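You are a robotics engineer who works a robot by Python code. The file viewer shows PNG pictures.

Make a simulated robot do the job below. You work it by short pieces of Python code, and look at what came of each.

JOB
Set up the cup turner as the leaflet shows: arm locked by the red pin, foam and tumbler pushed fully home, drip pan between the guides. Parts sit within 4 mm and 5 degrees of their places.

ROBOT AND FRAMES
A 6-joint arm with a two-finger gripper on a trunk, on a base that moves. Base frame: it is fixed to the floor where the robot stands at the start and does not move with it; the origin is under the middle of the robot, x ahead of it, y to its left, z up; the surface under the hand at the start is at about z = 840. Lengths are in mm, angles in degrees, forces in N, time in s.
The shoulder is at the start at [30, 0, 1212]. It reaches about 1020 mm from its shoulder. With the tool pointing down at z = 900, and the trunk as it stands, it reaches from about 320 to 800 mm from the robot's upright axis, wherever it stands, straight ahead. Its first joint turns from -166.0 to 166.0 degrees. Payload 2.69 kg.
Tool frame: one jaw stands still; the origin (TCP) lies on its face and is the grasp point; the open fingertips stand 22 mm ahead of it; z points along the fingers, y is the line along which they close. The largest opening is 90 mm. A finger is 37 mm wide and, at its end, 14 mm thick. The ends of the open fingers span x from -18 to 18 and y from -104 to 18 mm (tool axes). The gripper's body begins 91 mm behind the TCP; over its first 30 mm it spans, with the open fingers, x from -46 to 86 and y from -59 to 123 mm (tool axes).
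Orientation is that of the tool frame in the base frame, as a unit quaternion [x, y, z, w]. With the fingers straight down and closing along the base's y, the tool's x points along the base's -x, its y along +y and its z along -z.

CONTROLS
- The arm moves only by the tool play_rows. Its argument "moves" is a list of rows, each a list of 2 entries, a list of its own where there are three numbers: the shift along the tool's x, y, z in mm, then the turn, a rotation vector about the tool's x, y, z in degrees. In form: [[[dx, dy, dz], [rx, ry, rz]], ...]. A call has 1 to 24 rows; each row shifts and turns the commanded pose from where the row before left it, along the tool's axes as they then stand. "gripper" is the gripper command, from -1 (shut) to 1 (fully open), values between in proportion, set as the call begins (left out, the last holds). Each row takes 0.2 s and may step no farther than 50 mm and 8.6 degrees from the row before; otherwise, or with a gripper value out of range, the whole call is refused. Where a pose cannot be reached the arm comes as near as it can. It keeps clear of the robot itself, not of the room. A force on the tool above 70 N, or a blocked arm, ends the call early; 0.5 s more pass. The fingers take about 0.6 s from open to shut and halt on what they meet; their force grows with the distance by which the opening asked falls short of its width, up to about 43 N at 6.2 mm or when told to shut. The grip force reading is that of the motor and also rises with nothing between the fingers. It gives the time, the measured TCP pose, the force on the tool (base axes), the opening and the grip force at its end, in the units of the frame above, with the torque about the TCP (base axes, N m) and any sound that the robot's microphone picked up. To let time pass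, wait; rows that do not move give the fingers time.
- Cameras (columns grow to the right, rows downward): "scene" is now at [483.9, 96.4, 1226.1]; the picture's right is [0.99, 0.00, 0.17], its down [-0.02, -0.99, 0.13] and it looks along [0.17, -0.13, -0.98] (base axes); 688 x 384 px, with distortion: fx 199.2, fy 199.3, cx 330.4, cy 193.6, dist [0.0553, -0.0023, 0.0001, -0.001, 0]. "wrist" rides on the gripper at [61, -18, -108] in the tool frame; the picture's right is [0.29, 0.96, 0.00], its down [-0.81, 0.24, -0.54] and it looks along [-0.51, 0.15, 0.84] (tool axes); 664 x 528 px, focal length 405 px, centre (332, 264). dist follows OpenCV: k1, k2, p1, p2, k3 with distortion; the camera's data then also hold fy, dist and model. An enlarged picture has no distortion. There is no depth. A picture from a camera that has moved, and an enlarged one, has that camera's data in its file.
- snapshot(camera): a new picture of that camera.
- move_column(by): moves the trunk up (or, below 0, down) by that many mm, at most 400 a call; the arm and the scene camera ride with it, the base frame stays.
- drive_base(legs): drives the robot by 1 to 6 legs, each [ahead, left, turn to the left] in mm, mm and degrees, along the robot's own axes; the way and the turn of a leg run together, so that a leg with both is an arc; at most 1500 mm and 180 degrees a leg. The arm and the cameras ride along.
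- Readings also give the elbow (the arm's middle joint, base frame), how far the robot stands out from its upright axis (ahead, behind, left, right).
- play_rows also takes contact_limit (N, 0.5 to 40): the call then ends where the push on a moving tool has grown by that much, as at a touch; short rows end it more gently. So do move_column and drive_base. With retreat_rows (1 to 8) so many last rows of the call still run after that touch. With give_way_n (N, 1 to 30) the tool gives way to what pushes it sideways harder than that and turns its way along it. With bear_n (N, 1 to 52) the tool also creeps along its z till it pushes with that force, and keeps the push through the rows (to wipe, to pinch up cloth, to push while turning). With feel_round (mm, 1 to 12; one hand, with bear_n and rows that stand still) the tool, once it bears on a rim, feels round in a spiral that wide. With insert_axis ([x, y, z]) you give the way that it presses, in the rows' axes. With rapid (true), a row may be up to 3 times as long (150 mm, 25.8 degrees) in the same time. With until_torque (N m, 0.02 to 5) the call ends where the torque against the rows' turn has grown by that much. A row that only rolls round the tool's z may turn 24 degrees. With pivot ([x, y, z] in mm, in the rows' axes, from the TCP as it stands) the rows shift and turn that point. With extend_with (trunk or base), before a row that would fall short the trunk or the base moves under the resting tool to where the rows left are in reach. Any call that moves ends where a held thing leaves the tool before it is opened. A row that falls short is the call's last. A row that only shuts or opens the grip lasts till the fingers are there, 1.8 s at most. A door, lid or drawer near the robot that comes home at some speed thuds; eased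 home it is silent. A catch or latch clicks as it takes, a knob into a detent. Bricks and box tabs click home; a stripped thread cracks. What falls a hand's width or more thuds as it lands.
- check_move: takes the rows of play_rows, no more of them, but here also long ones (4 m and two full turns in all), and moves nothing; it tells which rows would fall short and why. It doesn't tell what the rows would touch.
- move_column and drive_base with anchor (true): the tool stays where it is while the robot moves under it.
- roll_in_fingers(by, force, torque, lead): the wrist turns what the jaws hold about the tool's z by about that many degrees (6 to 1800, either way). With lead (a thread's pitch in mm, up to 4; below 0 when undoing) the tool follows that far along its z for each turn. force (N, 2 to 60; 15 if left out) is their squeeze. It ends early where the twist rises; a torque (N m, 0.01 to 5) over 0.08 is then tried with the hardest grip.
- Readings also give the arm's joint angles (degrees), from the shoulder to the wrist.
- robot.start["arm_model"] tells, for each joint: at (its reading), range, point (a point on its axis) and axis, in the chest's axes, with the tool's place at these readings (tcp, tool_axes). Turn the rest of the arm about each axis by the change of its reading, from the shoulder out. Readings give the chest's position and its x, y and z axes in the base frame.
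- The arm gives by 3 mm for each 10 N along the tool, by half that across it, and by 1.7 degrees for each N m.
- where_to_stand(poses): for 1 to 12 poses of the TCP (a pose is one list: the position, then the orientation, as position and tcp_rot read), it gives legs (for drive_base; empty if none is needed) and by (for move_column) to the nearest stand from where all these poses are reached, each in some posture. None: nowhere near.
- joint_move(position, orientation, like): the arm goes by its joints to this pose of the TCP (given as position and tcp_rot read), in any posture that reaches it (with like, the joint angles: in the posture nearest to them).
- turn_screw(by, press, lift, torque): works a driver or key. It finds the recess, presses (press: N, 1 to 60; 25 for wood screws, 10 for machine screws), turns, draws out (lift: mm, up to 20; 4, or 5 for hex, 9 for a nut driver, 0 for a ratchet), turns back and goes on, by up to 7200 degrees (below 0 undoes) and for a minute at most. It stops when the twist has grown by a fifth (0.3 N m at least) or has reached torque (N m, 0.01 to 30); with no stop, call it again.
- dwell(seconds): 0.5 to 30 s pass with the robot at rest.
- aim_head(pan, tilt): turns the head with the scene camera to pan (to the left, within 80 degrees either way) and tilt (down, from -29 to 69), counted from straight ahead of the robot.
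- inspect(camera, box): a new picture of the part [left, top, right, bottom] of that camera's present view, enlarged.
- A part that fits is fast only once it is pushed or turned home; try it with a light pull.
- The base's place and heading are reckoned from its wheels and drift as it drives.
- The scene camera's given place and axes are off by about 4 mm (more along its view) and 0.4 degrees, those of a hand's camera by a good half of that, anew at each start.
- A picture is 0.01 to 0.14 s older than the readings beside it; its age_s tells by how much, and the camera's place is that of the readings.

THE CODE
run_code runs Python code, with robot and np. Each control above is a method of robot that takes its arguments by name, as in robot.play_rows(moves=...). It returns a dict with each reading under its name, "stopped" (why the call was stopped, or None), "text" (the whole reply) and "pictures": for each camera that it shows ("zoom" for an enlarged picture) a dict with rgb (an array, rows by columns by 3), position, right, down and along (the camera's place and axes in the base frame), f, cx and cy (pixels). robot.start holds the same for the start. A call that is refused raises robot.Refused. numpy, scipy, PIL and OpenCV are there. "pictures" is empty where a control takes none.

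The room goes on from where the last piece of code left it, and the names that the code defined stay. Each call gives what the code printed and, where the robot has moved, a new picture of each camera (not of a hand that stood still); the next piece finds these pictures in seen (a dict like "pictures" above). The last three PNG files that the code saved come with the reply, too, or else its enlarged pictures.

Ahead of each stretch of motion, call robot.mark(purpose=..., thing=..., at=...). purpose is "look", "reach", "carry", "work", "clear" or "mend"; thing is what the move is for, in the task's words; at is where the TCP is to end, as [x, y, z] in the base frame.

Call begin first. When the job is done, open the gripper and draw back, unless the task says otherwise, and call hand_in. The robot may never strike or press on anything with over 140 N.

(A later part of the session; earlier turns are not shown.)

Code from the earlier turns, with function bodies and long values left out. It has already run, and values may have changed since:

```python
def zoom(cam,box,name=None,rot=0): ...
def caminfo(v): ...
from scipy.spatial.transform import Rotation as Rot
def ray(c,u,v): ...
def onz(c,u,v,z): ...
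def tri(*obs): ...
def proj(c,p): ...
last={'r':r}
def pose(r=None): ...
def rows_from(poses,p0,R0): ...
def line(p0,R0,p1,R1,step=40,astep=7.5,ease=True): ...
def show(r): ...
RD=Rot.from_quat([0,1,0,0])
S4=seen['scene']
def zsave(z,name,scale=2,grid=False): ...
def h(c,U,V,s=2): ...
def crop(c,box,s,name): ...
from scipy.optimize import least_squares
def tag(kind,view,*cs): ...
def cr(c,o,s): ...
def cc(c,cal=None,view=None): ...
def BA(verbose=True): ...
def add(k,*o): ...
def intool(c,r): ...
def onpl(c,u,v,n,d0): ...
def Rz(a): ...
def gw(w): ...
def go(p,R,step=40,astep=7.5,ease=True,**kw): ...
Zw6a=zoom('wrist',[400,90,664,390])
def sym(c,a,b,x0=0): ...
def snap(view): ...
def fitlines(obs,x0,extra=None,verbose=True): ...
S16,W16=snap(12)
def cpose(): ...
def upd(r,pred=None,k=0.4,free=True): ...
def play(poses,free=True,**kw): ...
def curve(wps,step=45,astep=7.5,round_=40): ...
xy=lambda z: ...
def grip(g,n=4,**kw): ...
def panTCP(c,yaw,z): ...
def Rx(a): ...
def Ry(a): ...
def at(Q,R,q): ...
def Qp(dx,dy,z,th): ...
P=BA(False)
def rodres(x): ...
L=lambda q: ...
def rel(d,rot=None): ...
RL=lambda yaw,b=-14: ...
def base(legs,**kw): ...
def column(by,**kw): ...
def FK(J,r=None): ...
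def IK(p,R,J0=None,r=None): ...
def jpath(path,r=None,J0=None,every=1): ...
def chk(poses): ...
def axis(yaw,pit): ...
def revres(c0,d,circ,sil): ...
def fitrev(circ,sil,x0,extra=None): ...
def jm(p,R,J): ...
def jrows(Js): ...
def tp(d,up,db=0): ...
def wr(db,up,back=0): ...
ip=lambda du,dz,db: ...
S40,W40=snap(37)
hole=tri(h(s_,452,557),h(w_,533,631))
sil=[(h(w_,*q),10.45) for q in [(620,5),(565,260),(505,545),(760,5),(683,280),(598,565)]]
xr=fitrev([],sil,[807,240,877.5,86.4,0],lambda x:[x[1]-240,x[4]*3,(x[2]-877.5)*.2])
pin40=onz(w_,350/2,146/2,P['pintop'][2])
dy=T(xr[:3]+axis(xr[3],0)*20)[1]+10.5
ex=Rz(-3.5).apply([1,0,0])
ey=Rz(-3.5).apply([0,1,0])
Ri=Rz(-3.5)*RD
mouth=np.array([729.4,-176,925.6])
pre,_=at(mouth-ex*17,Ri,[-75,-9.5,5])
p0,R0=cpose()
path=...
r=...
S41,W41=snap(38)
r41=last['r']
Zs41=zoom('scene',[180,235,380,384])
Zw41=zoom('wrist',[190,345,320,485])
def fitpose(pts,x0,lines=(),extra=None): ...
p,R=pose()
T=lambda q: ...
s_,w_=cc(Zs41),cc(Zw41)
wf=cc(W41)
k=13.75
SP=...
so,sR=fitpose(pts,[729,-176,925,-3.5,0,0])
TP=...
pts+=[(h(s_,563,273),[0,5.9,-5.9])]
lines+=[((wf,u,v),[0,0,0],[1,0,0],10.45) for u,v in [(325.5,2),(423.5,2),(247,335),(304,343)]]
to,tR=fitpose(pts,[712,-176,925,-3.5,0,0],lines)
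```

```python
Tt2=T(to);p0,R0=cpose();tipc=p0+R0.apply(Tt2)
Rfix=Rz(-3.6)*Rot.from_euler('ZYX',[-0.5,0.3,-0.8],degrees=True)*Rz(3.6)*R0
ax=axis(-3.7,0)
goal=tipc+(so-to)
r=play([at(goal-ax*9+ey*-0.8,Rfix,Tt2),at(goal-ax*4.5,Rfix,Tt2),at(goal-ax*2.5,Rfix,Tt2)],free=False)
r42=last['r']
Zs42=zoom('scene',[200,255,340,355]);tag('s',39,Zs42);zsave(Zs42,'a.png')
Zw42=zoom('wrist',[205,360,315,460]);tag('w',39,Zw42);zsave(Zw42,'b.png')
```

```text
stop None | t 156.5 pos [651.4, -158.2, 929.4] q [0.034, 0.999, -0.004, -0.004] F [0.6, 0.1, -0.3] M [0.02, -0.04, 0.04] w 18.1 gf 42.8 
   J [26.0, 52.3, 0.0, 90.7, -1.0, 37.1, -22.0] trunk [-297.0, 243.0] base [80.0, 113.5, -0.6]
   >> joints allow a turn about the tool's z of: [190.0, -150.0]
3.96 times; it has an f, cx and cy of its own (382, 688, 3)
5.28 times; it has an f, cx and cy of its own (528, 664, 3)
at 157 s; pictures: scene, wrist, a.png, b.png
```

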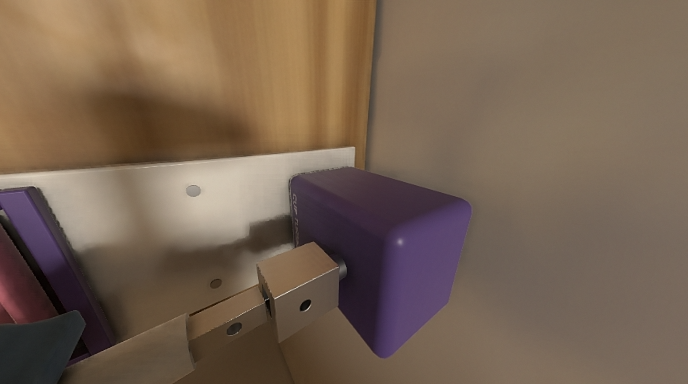

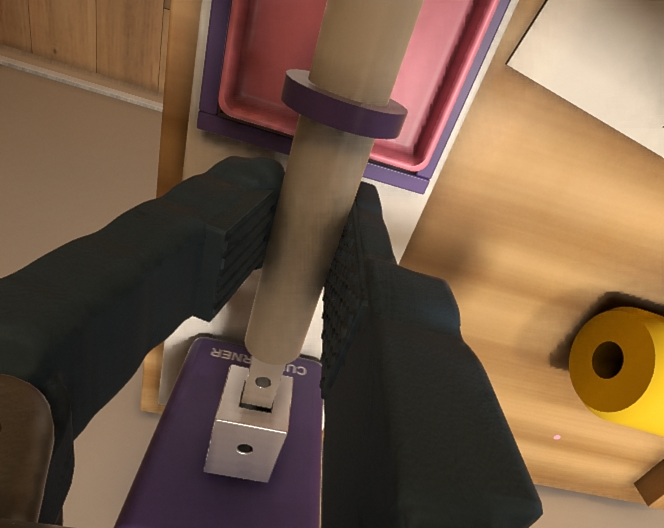

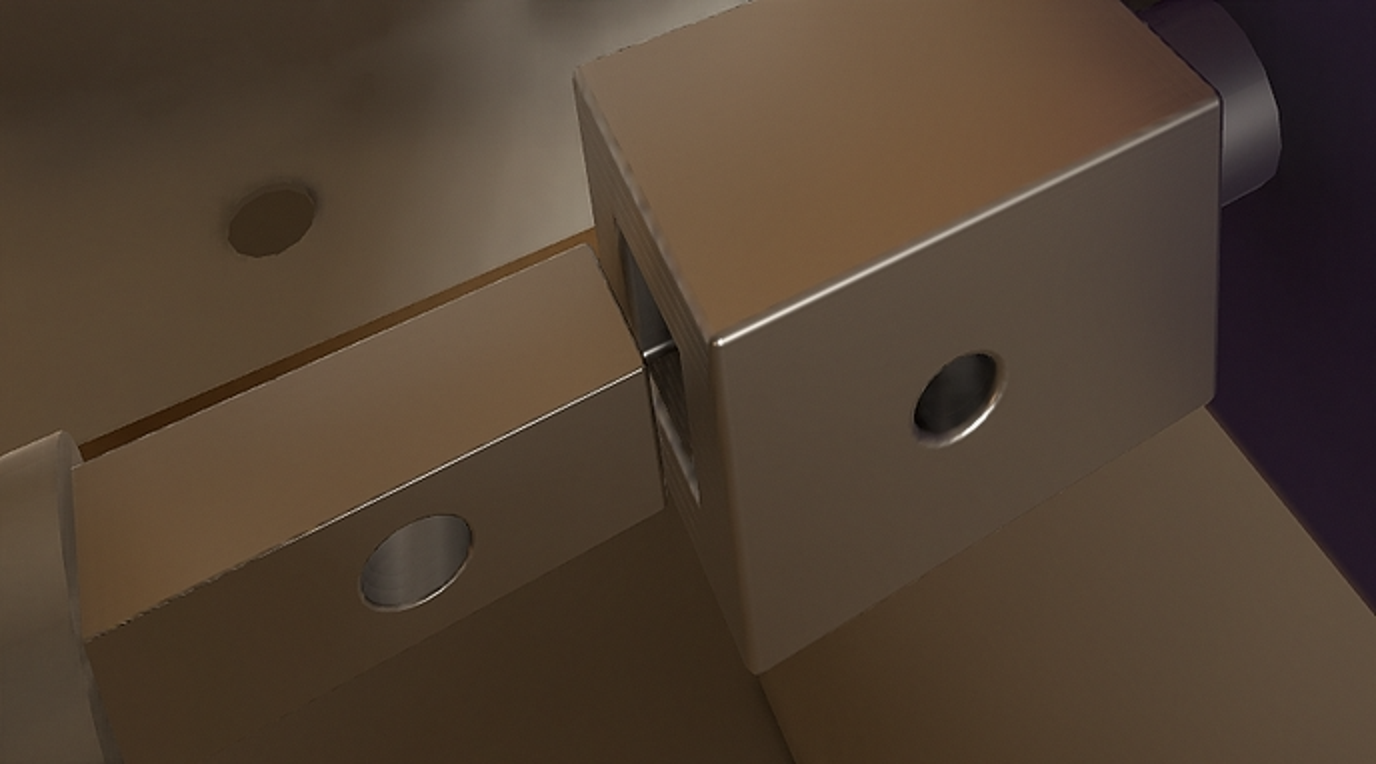

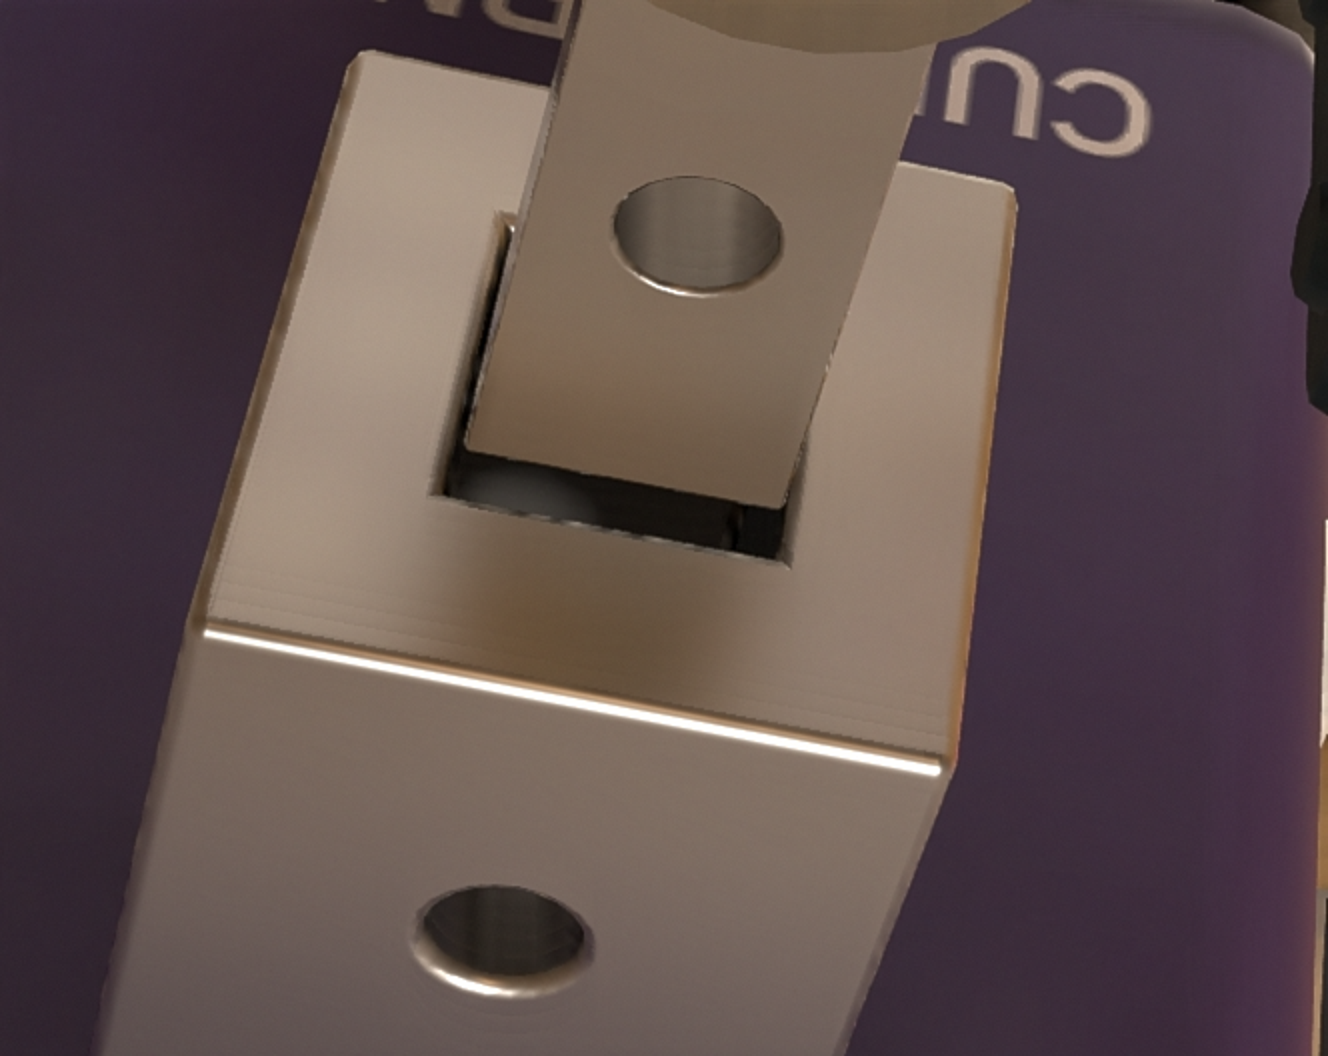

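```python
s_,w_=cc(Zs42),cc(Zw42)
SP={'TLF':([0,k,k],(716,342),(953,775)),'TRF':([0,-k,k],(755,676),(192,630)),'BLF':([0,k,-k],(573,68),(1017,186)),'hole':([14.6,0,13.9],(958,398),(504,941))}
pts=[]
for n,(q,a,b) in SP.items(): pts+=[(h(s_,*a),q),(h(w_,*b),q)]
pts+=[(h(s_,1221,98),[35,k,k]),(h(s_,1214,401),[35,-k,k]),(h(w_,356,48),[0,-k,-k])]
so,sR=fitpose(pts,[729,-176,925,-3.5,0,0])
tl=tri(h(s_,645,367),h(w_,784,509))[0];tr=tri(h(s_,665,506),h(w_,463,449))[0];print(tl,tr)
to=(tl+tr)/2-[0,0,5.9];e_=sR.inv().apply(to-so);print(e_)
p0,R0=cpose();ay=np.cross([0,0,1],ax)
q=p0-ay*e_[1]-np.array([0,0,e_[2]])
if max(abs(e_[1:]))<1.5:
    r=play([(q+ax*d,R0) for d in (0.7,2,3.5,6,10,15,20,25,28,30,31,32,33)],contact_limit=8,free=False)
    S43,W43=snap(40)
```

```text
fit [ 726.83 -173.17  924.4    -4.17   -0.46    0.09] res [-0.79 -0.5  -0.64  0.57 -0.79 -0.42 -0.41  0.52 -0.37 -0.62 -0.64  1.06
 -0.72 -0.29 -0.61  0.69 -0.77 -0.13 -0.93 -0.16 -0.28  0.95]
[ 724.92 -167.12  930.25] [ 724.22 -179.12  930.17]
[-2.26 -0.11 -0.07]
stop stopped in row 13: the force on the tool changed by as much as was asked; the commanded pose now lies on the row's line, as far along as the tool got | t 160.0 pos [681.8, -160.2, 928.0] q [0.035, 0.999, -0.006, -0.003] F [-1.1, -0.5, -1.2] M [0.03, -0.01, -0.07] w 18.1 gf 43.2 
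   J [24.8, 55.1, 0.0, 84.3, -1.2, 40.3, -20.6] trunk [-298.0, 242.0] base [80.1, 113.5, -0.6]
   >> joints allow a turn about the tool's z of: [190.0, -150.0]
   >> stopped in row 13: the force on the tool changed by as much as was asked; the commanded pose now lies on the row's line, as far along as the tool got
at 160 s; pictures: scene, wrist
```

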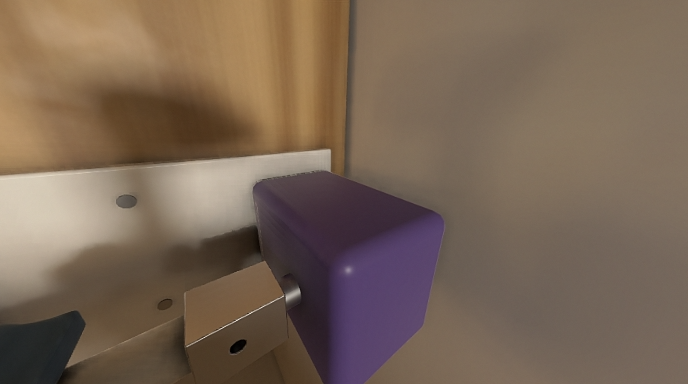

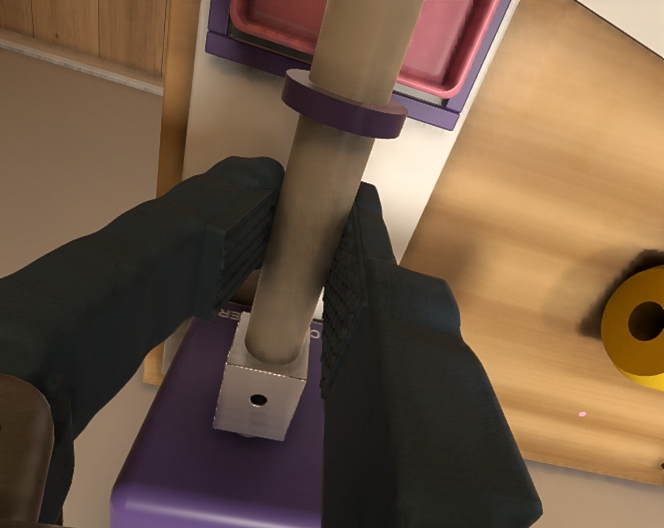

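```python
Zs43=zoom('scene',[150,265,300,384]);tag('s',40,Zs43);zsave(Zs43,'a.png')
Zw43=zoom('wrist',[205,320,320,445]);tag('w',40,Zw43);zsave(Zw43,'b.png',1)
```

```text
3.36 times; it has an f, cx and cy of its own (382, 688, 3)
4.22 times; it has an f, cx and cy of its own (528, 664, 3)
at 160 s; pictures: a.png, b.png
```

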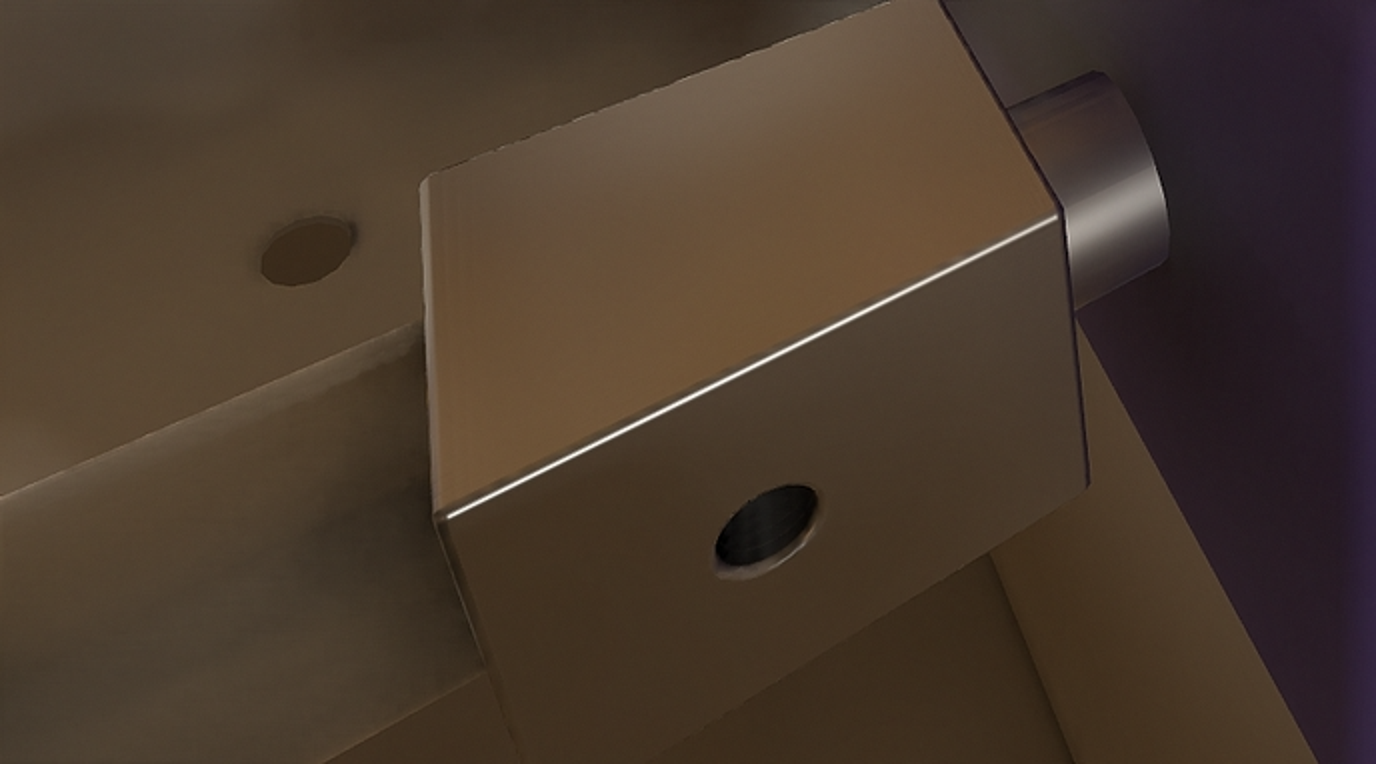

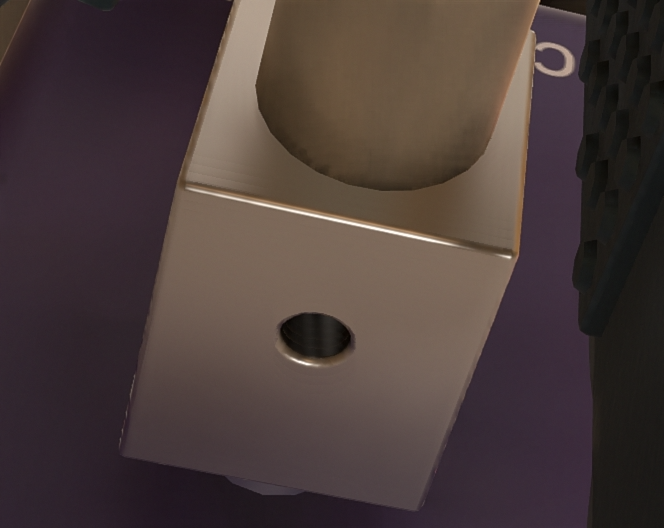

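```python
p,R=pose();T=lambda q:R.inv().apply(q-p)
sh_=tri(h(cc(Zs43),767,531),(cc(Zw43),315,339.5));print('socket hole',sh_,T(sh_[0]))
p41,R41=pose(r41);print('tenon hole tool',R41.inv().apply(np.array([699.16,-175.06,931.3])-p41))
Zb=zoom('scene',[300,0,420,100]);tag('s',40,Zb)
crop(S40,(235,130,375,190),9,'a.png');crop(S16,(420,260,470,384),8,'b.png');crop(S4,(355,0,400,100),9,'c.png')
w_=cc(Zw6a);pt=P['pintop']
circ=[(h(w_,*q),15.5,7) for q in [(879,775),(905,738),(945,729)]]+[(h(w_,*q),1,6.9) for q in [(1032,825),(1010,862),(965,875)]]
sil=[(h(w_,*q),7) for q in [(890,803),(925,856),(985,755),(1020,798)]]
def f(x): return revres(np.array([x[0],x[1],pt[2]]),np.array([0,0,-1.]),[(o,(x[2] if s0>5 else s0),x[3]) for o,s0,_ in circ],[(o,x[3]) for o,_ in sil])
s=least_squares(f,[pt[0],pt[1],16,7]);print(s.x,s.fun)
```

```text
socket hole (array([ 741.35, -174.86,  938.16]), [0.5, 0.5]) [-60.37 -10.58 -10.37]
tenon hole tool [-60.07 -10.4   -1.26]
4.10 times; it has an f, cx and cy of its own (382, 688, 3)
[855.9  236.27  15.74   6.87] [ 0.12 -0.14  0.08  0.17 -0.17  0.07  0.02  0.05  0.    0.12]
at 160 s; pictures: a.png, b.png, c.png
```

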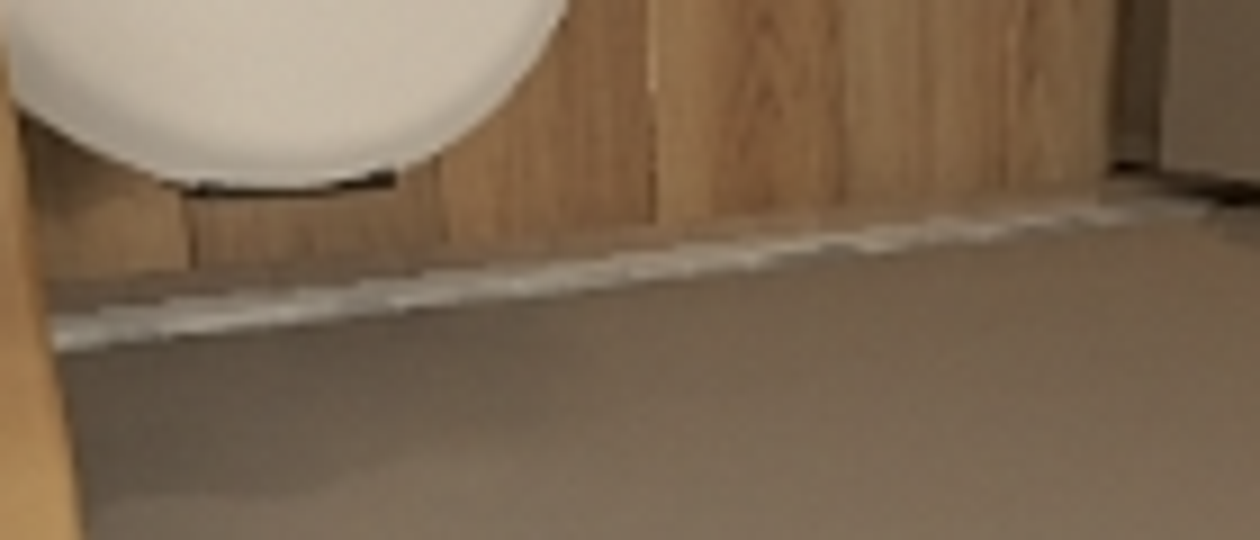

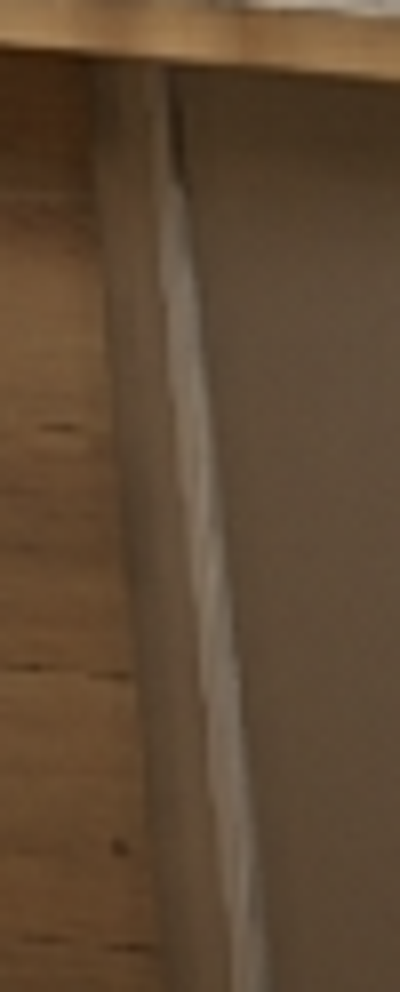

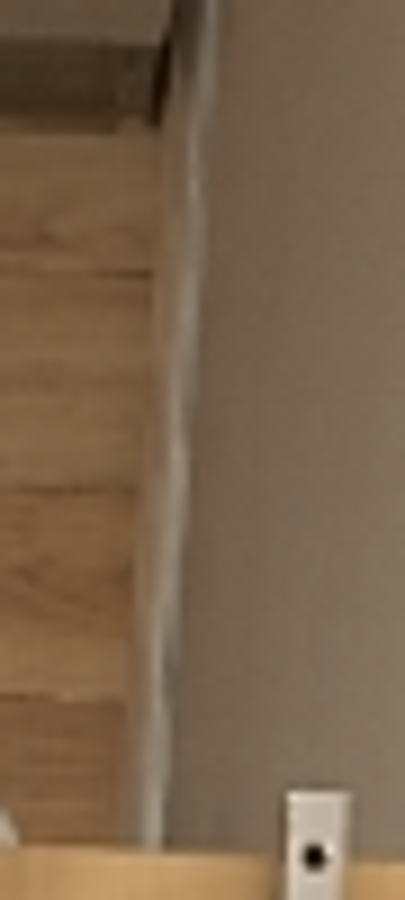

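```python
exo=Rz(-3.3).apply([1,0,0])
for z in (80,100):
    for c_,u,v in [(S40,235+100/9,130+348/9),(S40,235+900/9,130+247/9),(S16,420+200/8,260+300/8),(S16,420+262/8,260+880/8),(S4,355+165/9,820/9),(S4,355+205/9,250/9)]:
        q=onz(cc(c_),u,v,z);print(z,q,(q-P['pintop'])@exo)
print('table edge',(P['tBL']-P['pintop'])@exo)
print(last['r']['stands out'],last['r']['position'])
```

```text
80 [935.29 507.18  80.  ] 64.07732907160187
80 [964.6  988.06  80.  ] 65.65264426495342
80 [ 878.74 -436.21   80.  ] 61.926065274476215
80 [ 860.27 -740.79   80.  ] 61.011189752615685
80 [944.77 738.68  80.  ] 60.20718121669773
80 [ 966.23 1091.2    80.  ] 61.34658391182074
100 [930.63 503.17 100.  ] 59.649703126588
100 [959.3  973.58 100.  ] 61.1907244082115
100 [ 868.63 -432.11  100.  ] 51.59674215786893
100 [ 850.47 -731.56  100.  ] 50.69723437159638
100 [940.64 728.69 100.  ] 56.66590984029834
100 [ 961.75 1075.33  100.  ] 57.78631443900024
table edge 47.42682885203148
[697.0, 270.0, 270.0, 329.0] [681.8, -160.2, 928.0]
at 160 s; pictures: none, as the robot has not moved
```

```python
robot.mark(purpose='clear',thing='arm',at=[682,-156,990])
r=grip(gw(27),3)
p0,R0=cpose()
r=play([rel([0,2.5,-2]),rel([0,3.5,-14]),rel([0,4,-35]),rel([0,8,-62]),rel([0,14,-80])])
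S44,W44=snap(41);zsave(S44,'c.png')
r=robot.aim_head(pan=30,tilt=-12);upd(r,cpose())
Rpin=Rz(-3.5)*RD*Ry(-2)
pin=np.array([856.2,229.2,873.2])
pre,_=at(pin,Rpin,[0,-12,42])
robot.mark(purpose='reach',thing='red pin',at=list(pre-[0,0,35]))
path=curve([([770,60,1020],Rpin),([840,215,985],Rpin),(pre,Rpin,25)],step=45,round_=30)
if chk(path): r=play(path)
S45,W45=snap(42);r45=last['r'];print(r['stands out'])
zsave(S45,'a.png');zsave(W45,'b.png')
```

```text
stop None | t 160.9 pos [682.0, -160.2, 928.5] q [0.035, 0.999, -0.006, -0.002] F [0.5, 0.9, 0.1] M [0.02, 0.0, 0.0] w 27.0 gf 0.1 
   J [24.8, 55.0, 0.0, 84.3, -1.2, 40.5, -20.6] trunk [-298.0, 242.0] base [80.1, 113.5, -0.6]
   >> mean force: [-0.21, -0.35, -0.02]
   >> joints allow a turn about the tool's z of: [190.0, -150.0]
stop None | t 162.4 pos [683.6, -144.0, 1009.2] q [0.035, 0.999, -0.008, -0.003] F [0.5, 0.4, 0.3] M [0.03, -0.01, -0.01] w 27.0 gf 0.1 
   J [23.5, 46.8, 0.0, 86.4, -1.1, 46.5, -19.4] trunk [-298.0, 242.0] base [80.0, 113.5, -0.6]
   >> joints allow a turn about the tool's z of: [190.0, -150.0]
every row is in reach
stop None | t 167.9 pos [855.4, 238.9, 913.7] q [0.03, 0.999, -0.002, 0.018] F [0.2, -0.5, 0.7] M [0.01, -0.02, -0.01] w 27.0 gf 0.0 
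   J [-10.4, 72.6, 0.0, 48.0, -0.7, 57.3, 13.6] trunk [-298.0, 242.0] base [80.0, 113.5, -0.6]
   >> joints allow a turn about the tool's z of: [160.0, -180.0]
[816.0, 270.0, 294.0, 270.0]
at 168 s; pictures: scene, wrist, c.png, a.png, b.png
```

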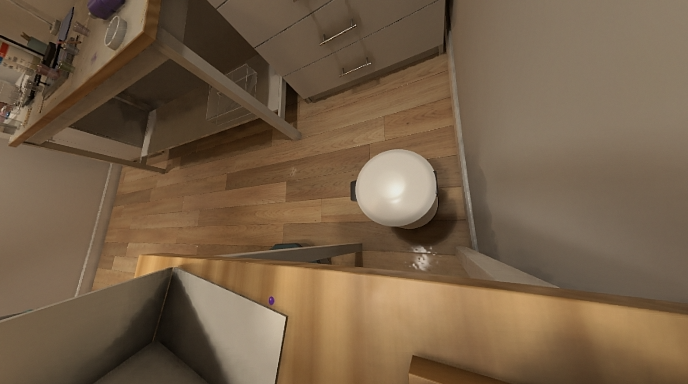

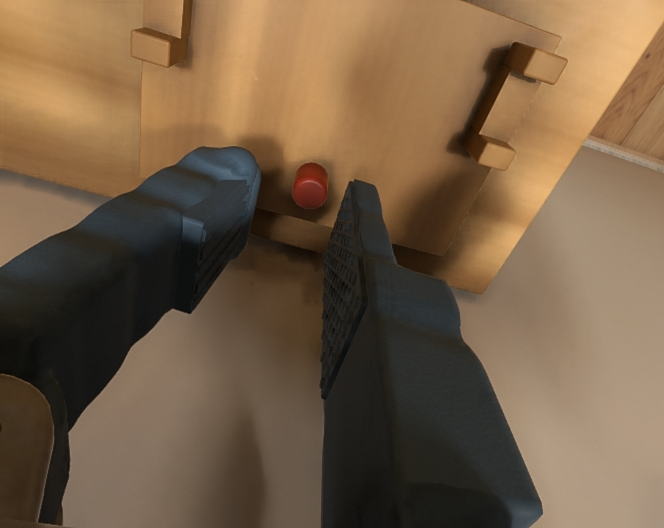

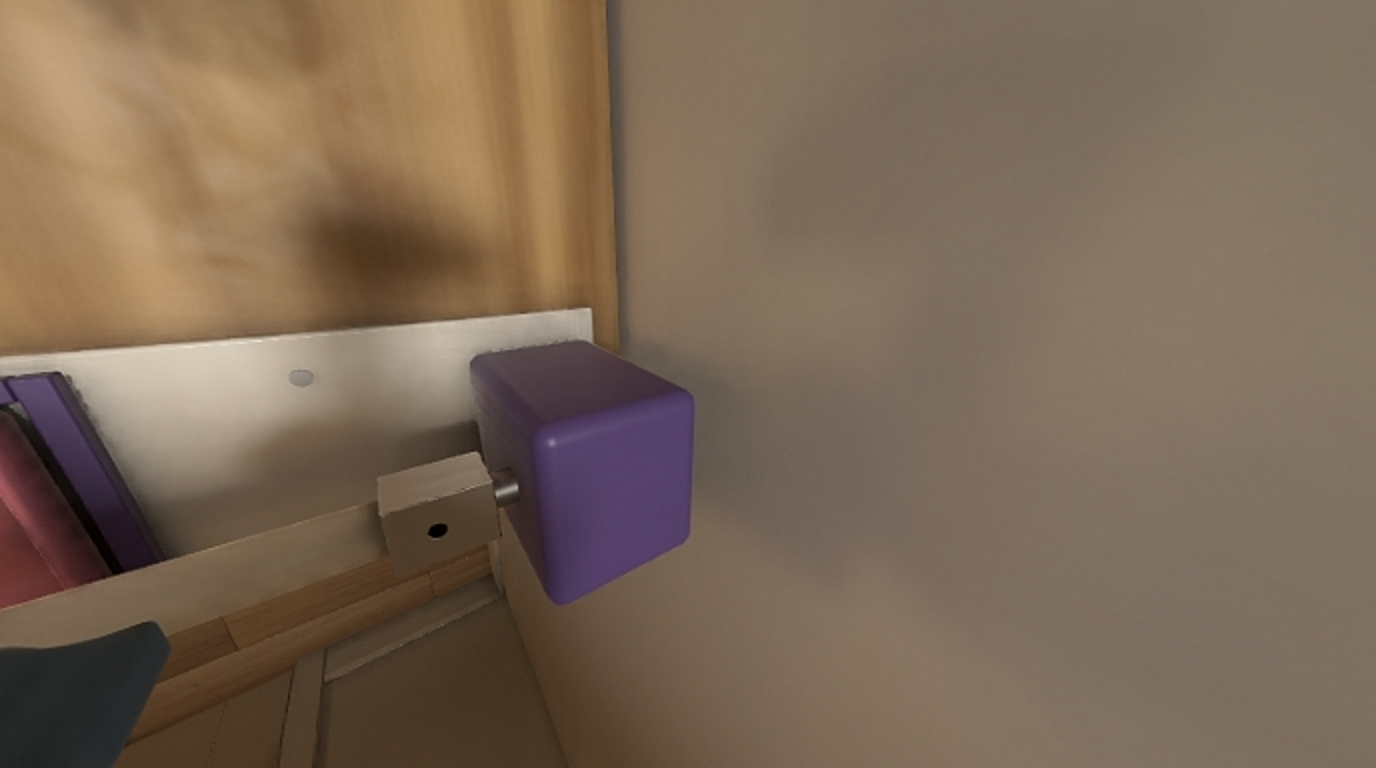

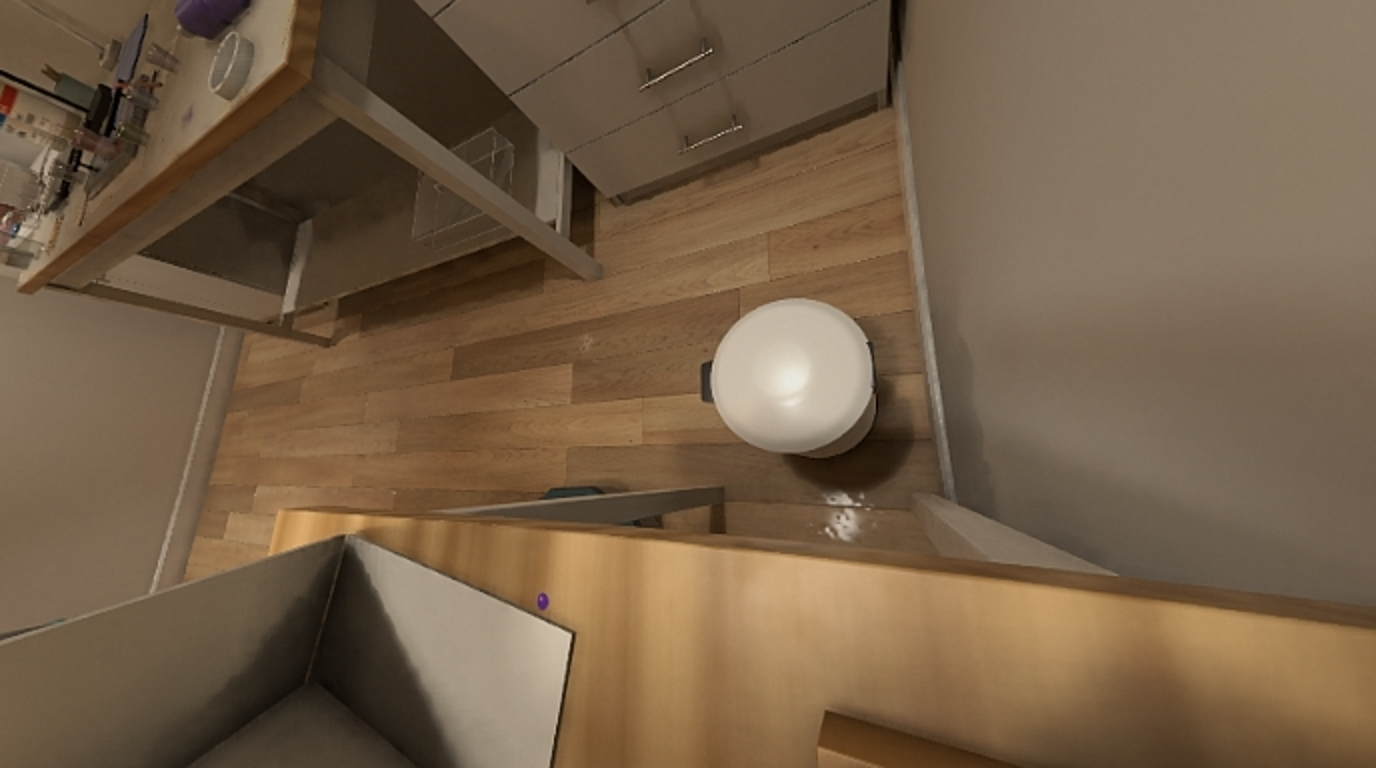

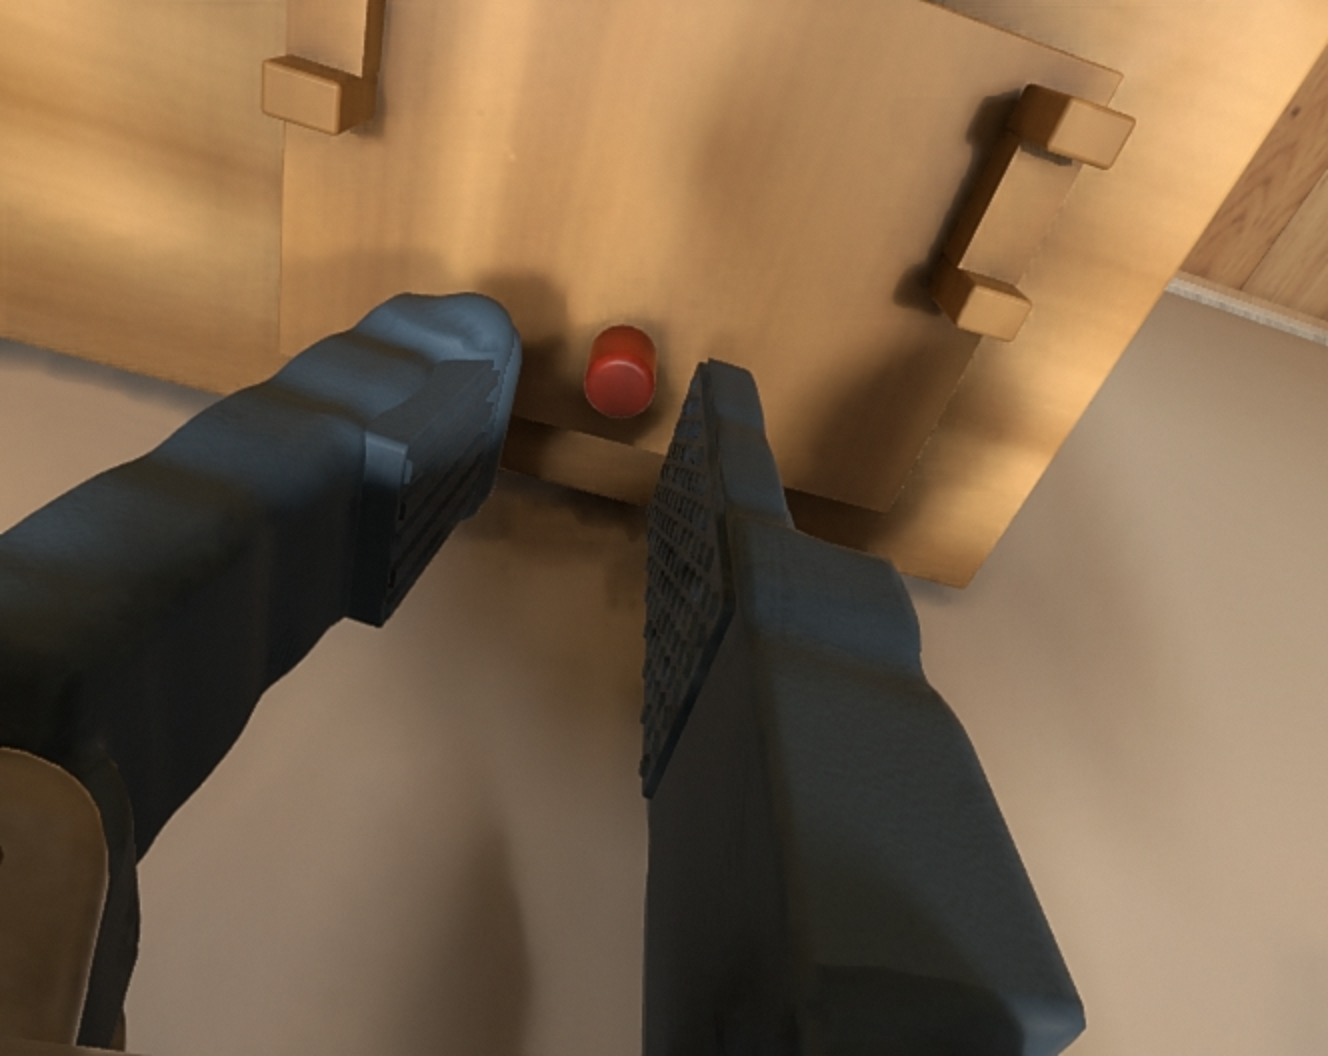

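```python
p,R=pose();T=lambda q:R.inv().apply(q-p)
q=onz(cc(W45),619.5/2,387/2,873.0);tq=T(q);print(q,tq)
p0,R0=cpose()
tg=p0+(q-p)-R0.apply([0,-7.8,7]);print(tg)
xy=lambda z,dy=0:(np.array([tg[0],tg[1]+dy,z]),R0)
r=play([xy(899,2),xy(888,1)]+[xy(z) for z in np.arange(885,876.9,-0.8)],contact_limit=3.5)
Zw46=zoom('wrist',[260,160,380,270]);tag('w',43,Zw46);zsave(Zw46,'a.png');r46=last['r']
```

```text
[853.66 230.1  873.  ] [ 2.67 -8.77 40.66]
[853.9  238.27 880.21]
stop stopped in row 13: the force on the tool changed by as much as was asked; the commanded pose now lies on the row's line, as far along as the tool got | t 171.7 pos [854.4, 238.6, 882.9] q [0.03, 0.999, -0.001, 0.017] F [0.1, -0.1, 0.0] M [0.0, -0.01, 0.02] w 27.0 gf 0.1 
   J [-10.4, 75.6, 0.0, 46.7, -0.7, 55.6, 13.6] trunk [-298.0, 242.0] base [80.0, 113.5, -0.6]
   >> joints allow a turn about the tool's z of: [160.0, -180.0]
   >> stopped in row 13: the force on the tool changed by as much as was asked; the commanded pose now lies on the row's line, as far along as the tool got
4.80 times; it has an f, cx and cy of its own (528, 664, 3)
at 172 s; pictures: scene, wrist, a.png
```

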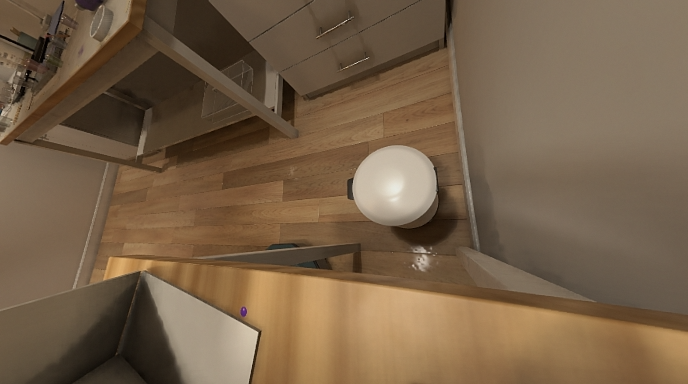

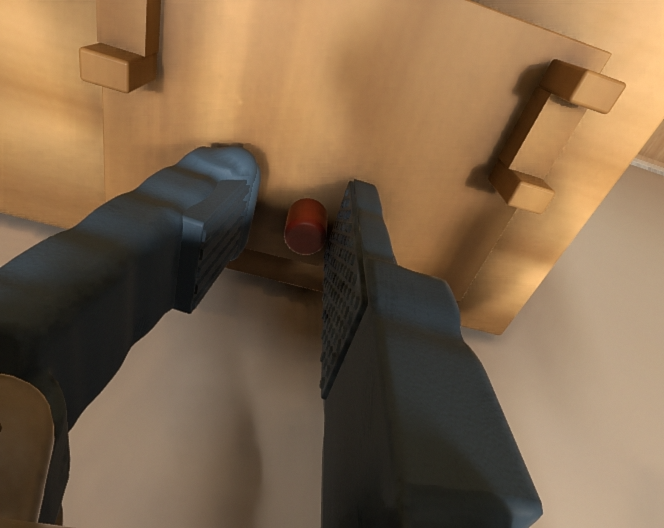

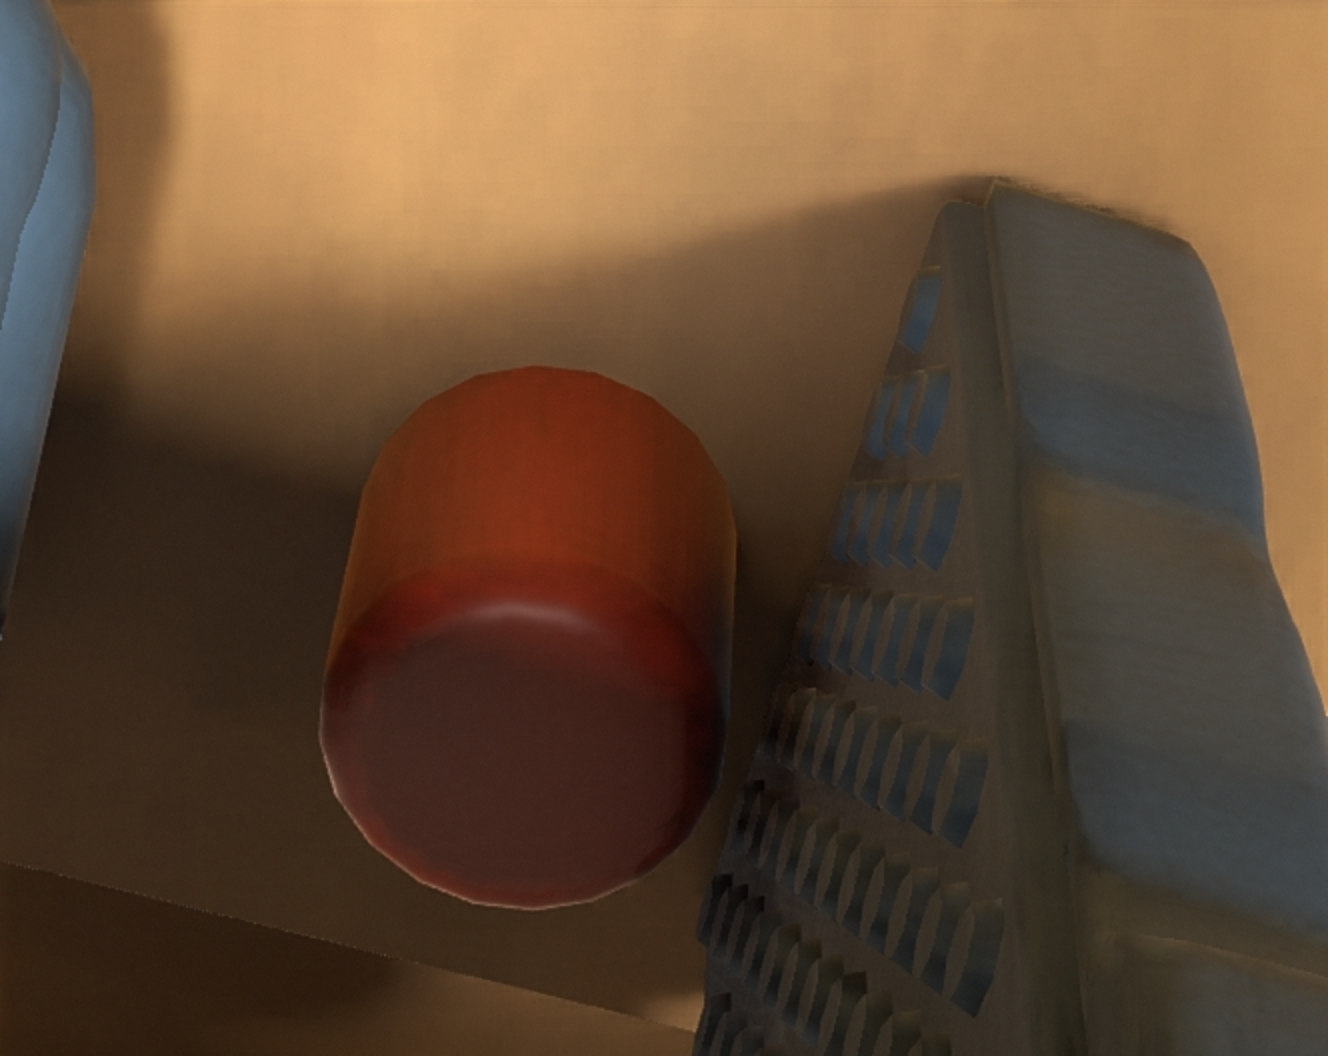

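```python
Zt=intool(Zw46,r46)
def fitpin(Zt,top,bot,side,x0,tip=None,shank=(),fixr=6.9):
    def f(x):
        d=Rot.from_euler('YX',x[3:5],degrees=True).apply([0,0,1.])
        circ=[(h(Zt,*q),1.2,fixr) for q in top]+[(h(Zt,*q),15.8,fixr) for q in bot]
        return np.array(revres(x[:3],d,circ,[(h(Zt,*q),fixr) for q in side]))
    s=least_squares(f,x0);print(s.x,s.fun);return s.x
xq=fitpin(Zt,[(319,735),(400,868),(530,910),(660,865)],[(400,425),(540,365),(680,415)],[(348,560),(325,680),(737,540),(727,730)],[0,-8,9,2,0])
W46=seen['wrist'];tag('w',43,W46)
p,R=pose();print(onz(cc(W46),612,53,856.6),onz(cc(W45),1123/2,75/2,856.6),onz(cc(W46),500,334,838.4),onz(cc(W45),965/2,588/2,838.4))
for q in [(945,203),(700,930)]: print(onpl(Zt,q[0]/2,q[1]/2,[0,0,1],23))
```

```text
[-0.53 -9.52  9.21  1.82 -0.24] [ 0.03  0.01 -0.06  0.06  0.01  0.04 -0.04  0.08 -0.04  0.02 -0.01]
[784.69 302.85 856.6 ] [783.85 303.67 856.6 ] [907.39 335.5  838.4 ] [906.9  337.41 838.4 ]
[17.09  0.28 23.  ]
[-13.65   0.26  23.  ]
at 172 s; pictures: none, as the robot has not moved
```

```python
r=play([rel([0,-1.2,0]),rel([0,-2.3,0.3]),rel([0,-2.5,0.8])],gripper=gw(19),free=False)
r=grip(-1,4)
robot.mark(purpose='carry',thing='red pin',at=[742,-168,963])
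p0,R0=cpose()
r=play([(p0+[0,0,d],R0) for d in (1.5,5,11,19,28,38)],contact_limit=15)
Zw47=zoom('wrist',[255,135,385,270]);tag('w',44,Zw47);zsave(Zw47,'a.png');r47=last['r']
```

```text
stop None | t 172.4 pos [853.3, 238.2, 883.2] q [0.03, 0.999, -0.002, 0.017] F [-0.5, 0.4, 0.8] M [-0.03, 0.01, -0.02] w 19.0 gf 0.1 
   J [-10.2, 75.5, 0.0, 47.1, -0.7, 55.4, 13.5] trunk [-298.0, 242.0] base [80.1, 113.5, -0.6]
   >> joints allow a turn about the tool's z of: [160.0, -180.0]
stop None | t 173.6 pos [854.4, 237.3, 882.8] q [0.03, 0.999, -0.002, 0.016] F [-1.2, -0.1, 4.0] M [-0.03, -0.02, -0.01] w 0.0 gf 36.7 
   J [-10.2, 75.7, 0.0, 46.6, -0.8, 55.8, 13.5] trunk [-298.0, 242.0] base [80.0, 113.5, -0.6]
   >> mean force: [-1.36, -0.3, 4.71]
   >> joints allow a turn about the tool's z of: [160.0, -180.0]
stop stopped in row 4: the held thing left the tool; the commanded pose is now the measured one | t 174.7 pos [854.8, 238.1, 895.4] q [0.03, 0.999, -0.002, 0.016] F [0.9, 0.4, 0.7] M [-0.02, 0.03, 0.01] w 0.0 gf 33.3 
   J [-10.2, 74.4, 0.0, 47.3, -0.7, 56.3, 13.5] trunk [-298.0, 242.0] base [80.1, 113.5, -0.6]
   >> joints allow a turn about the tool's z of: [160.0, -180.0]
   >> stopped in row 4: the held thing left the tool; the commanded pose is now the measured one
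3.91 times; it has an f, cx and cy of its own (528, 664, 3)
at 175 s; pictures: scene, wrist, a.png
```

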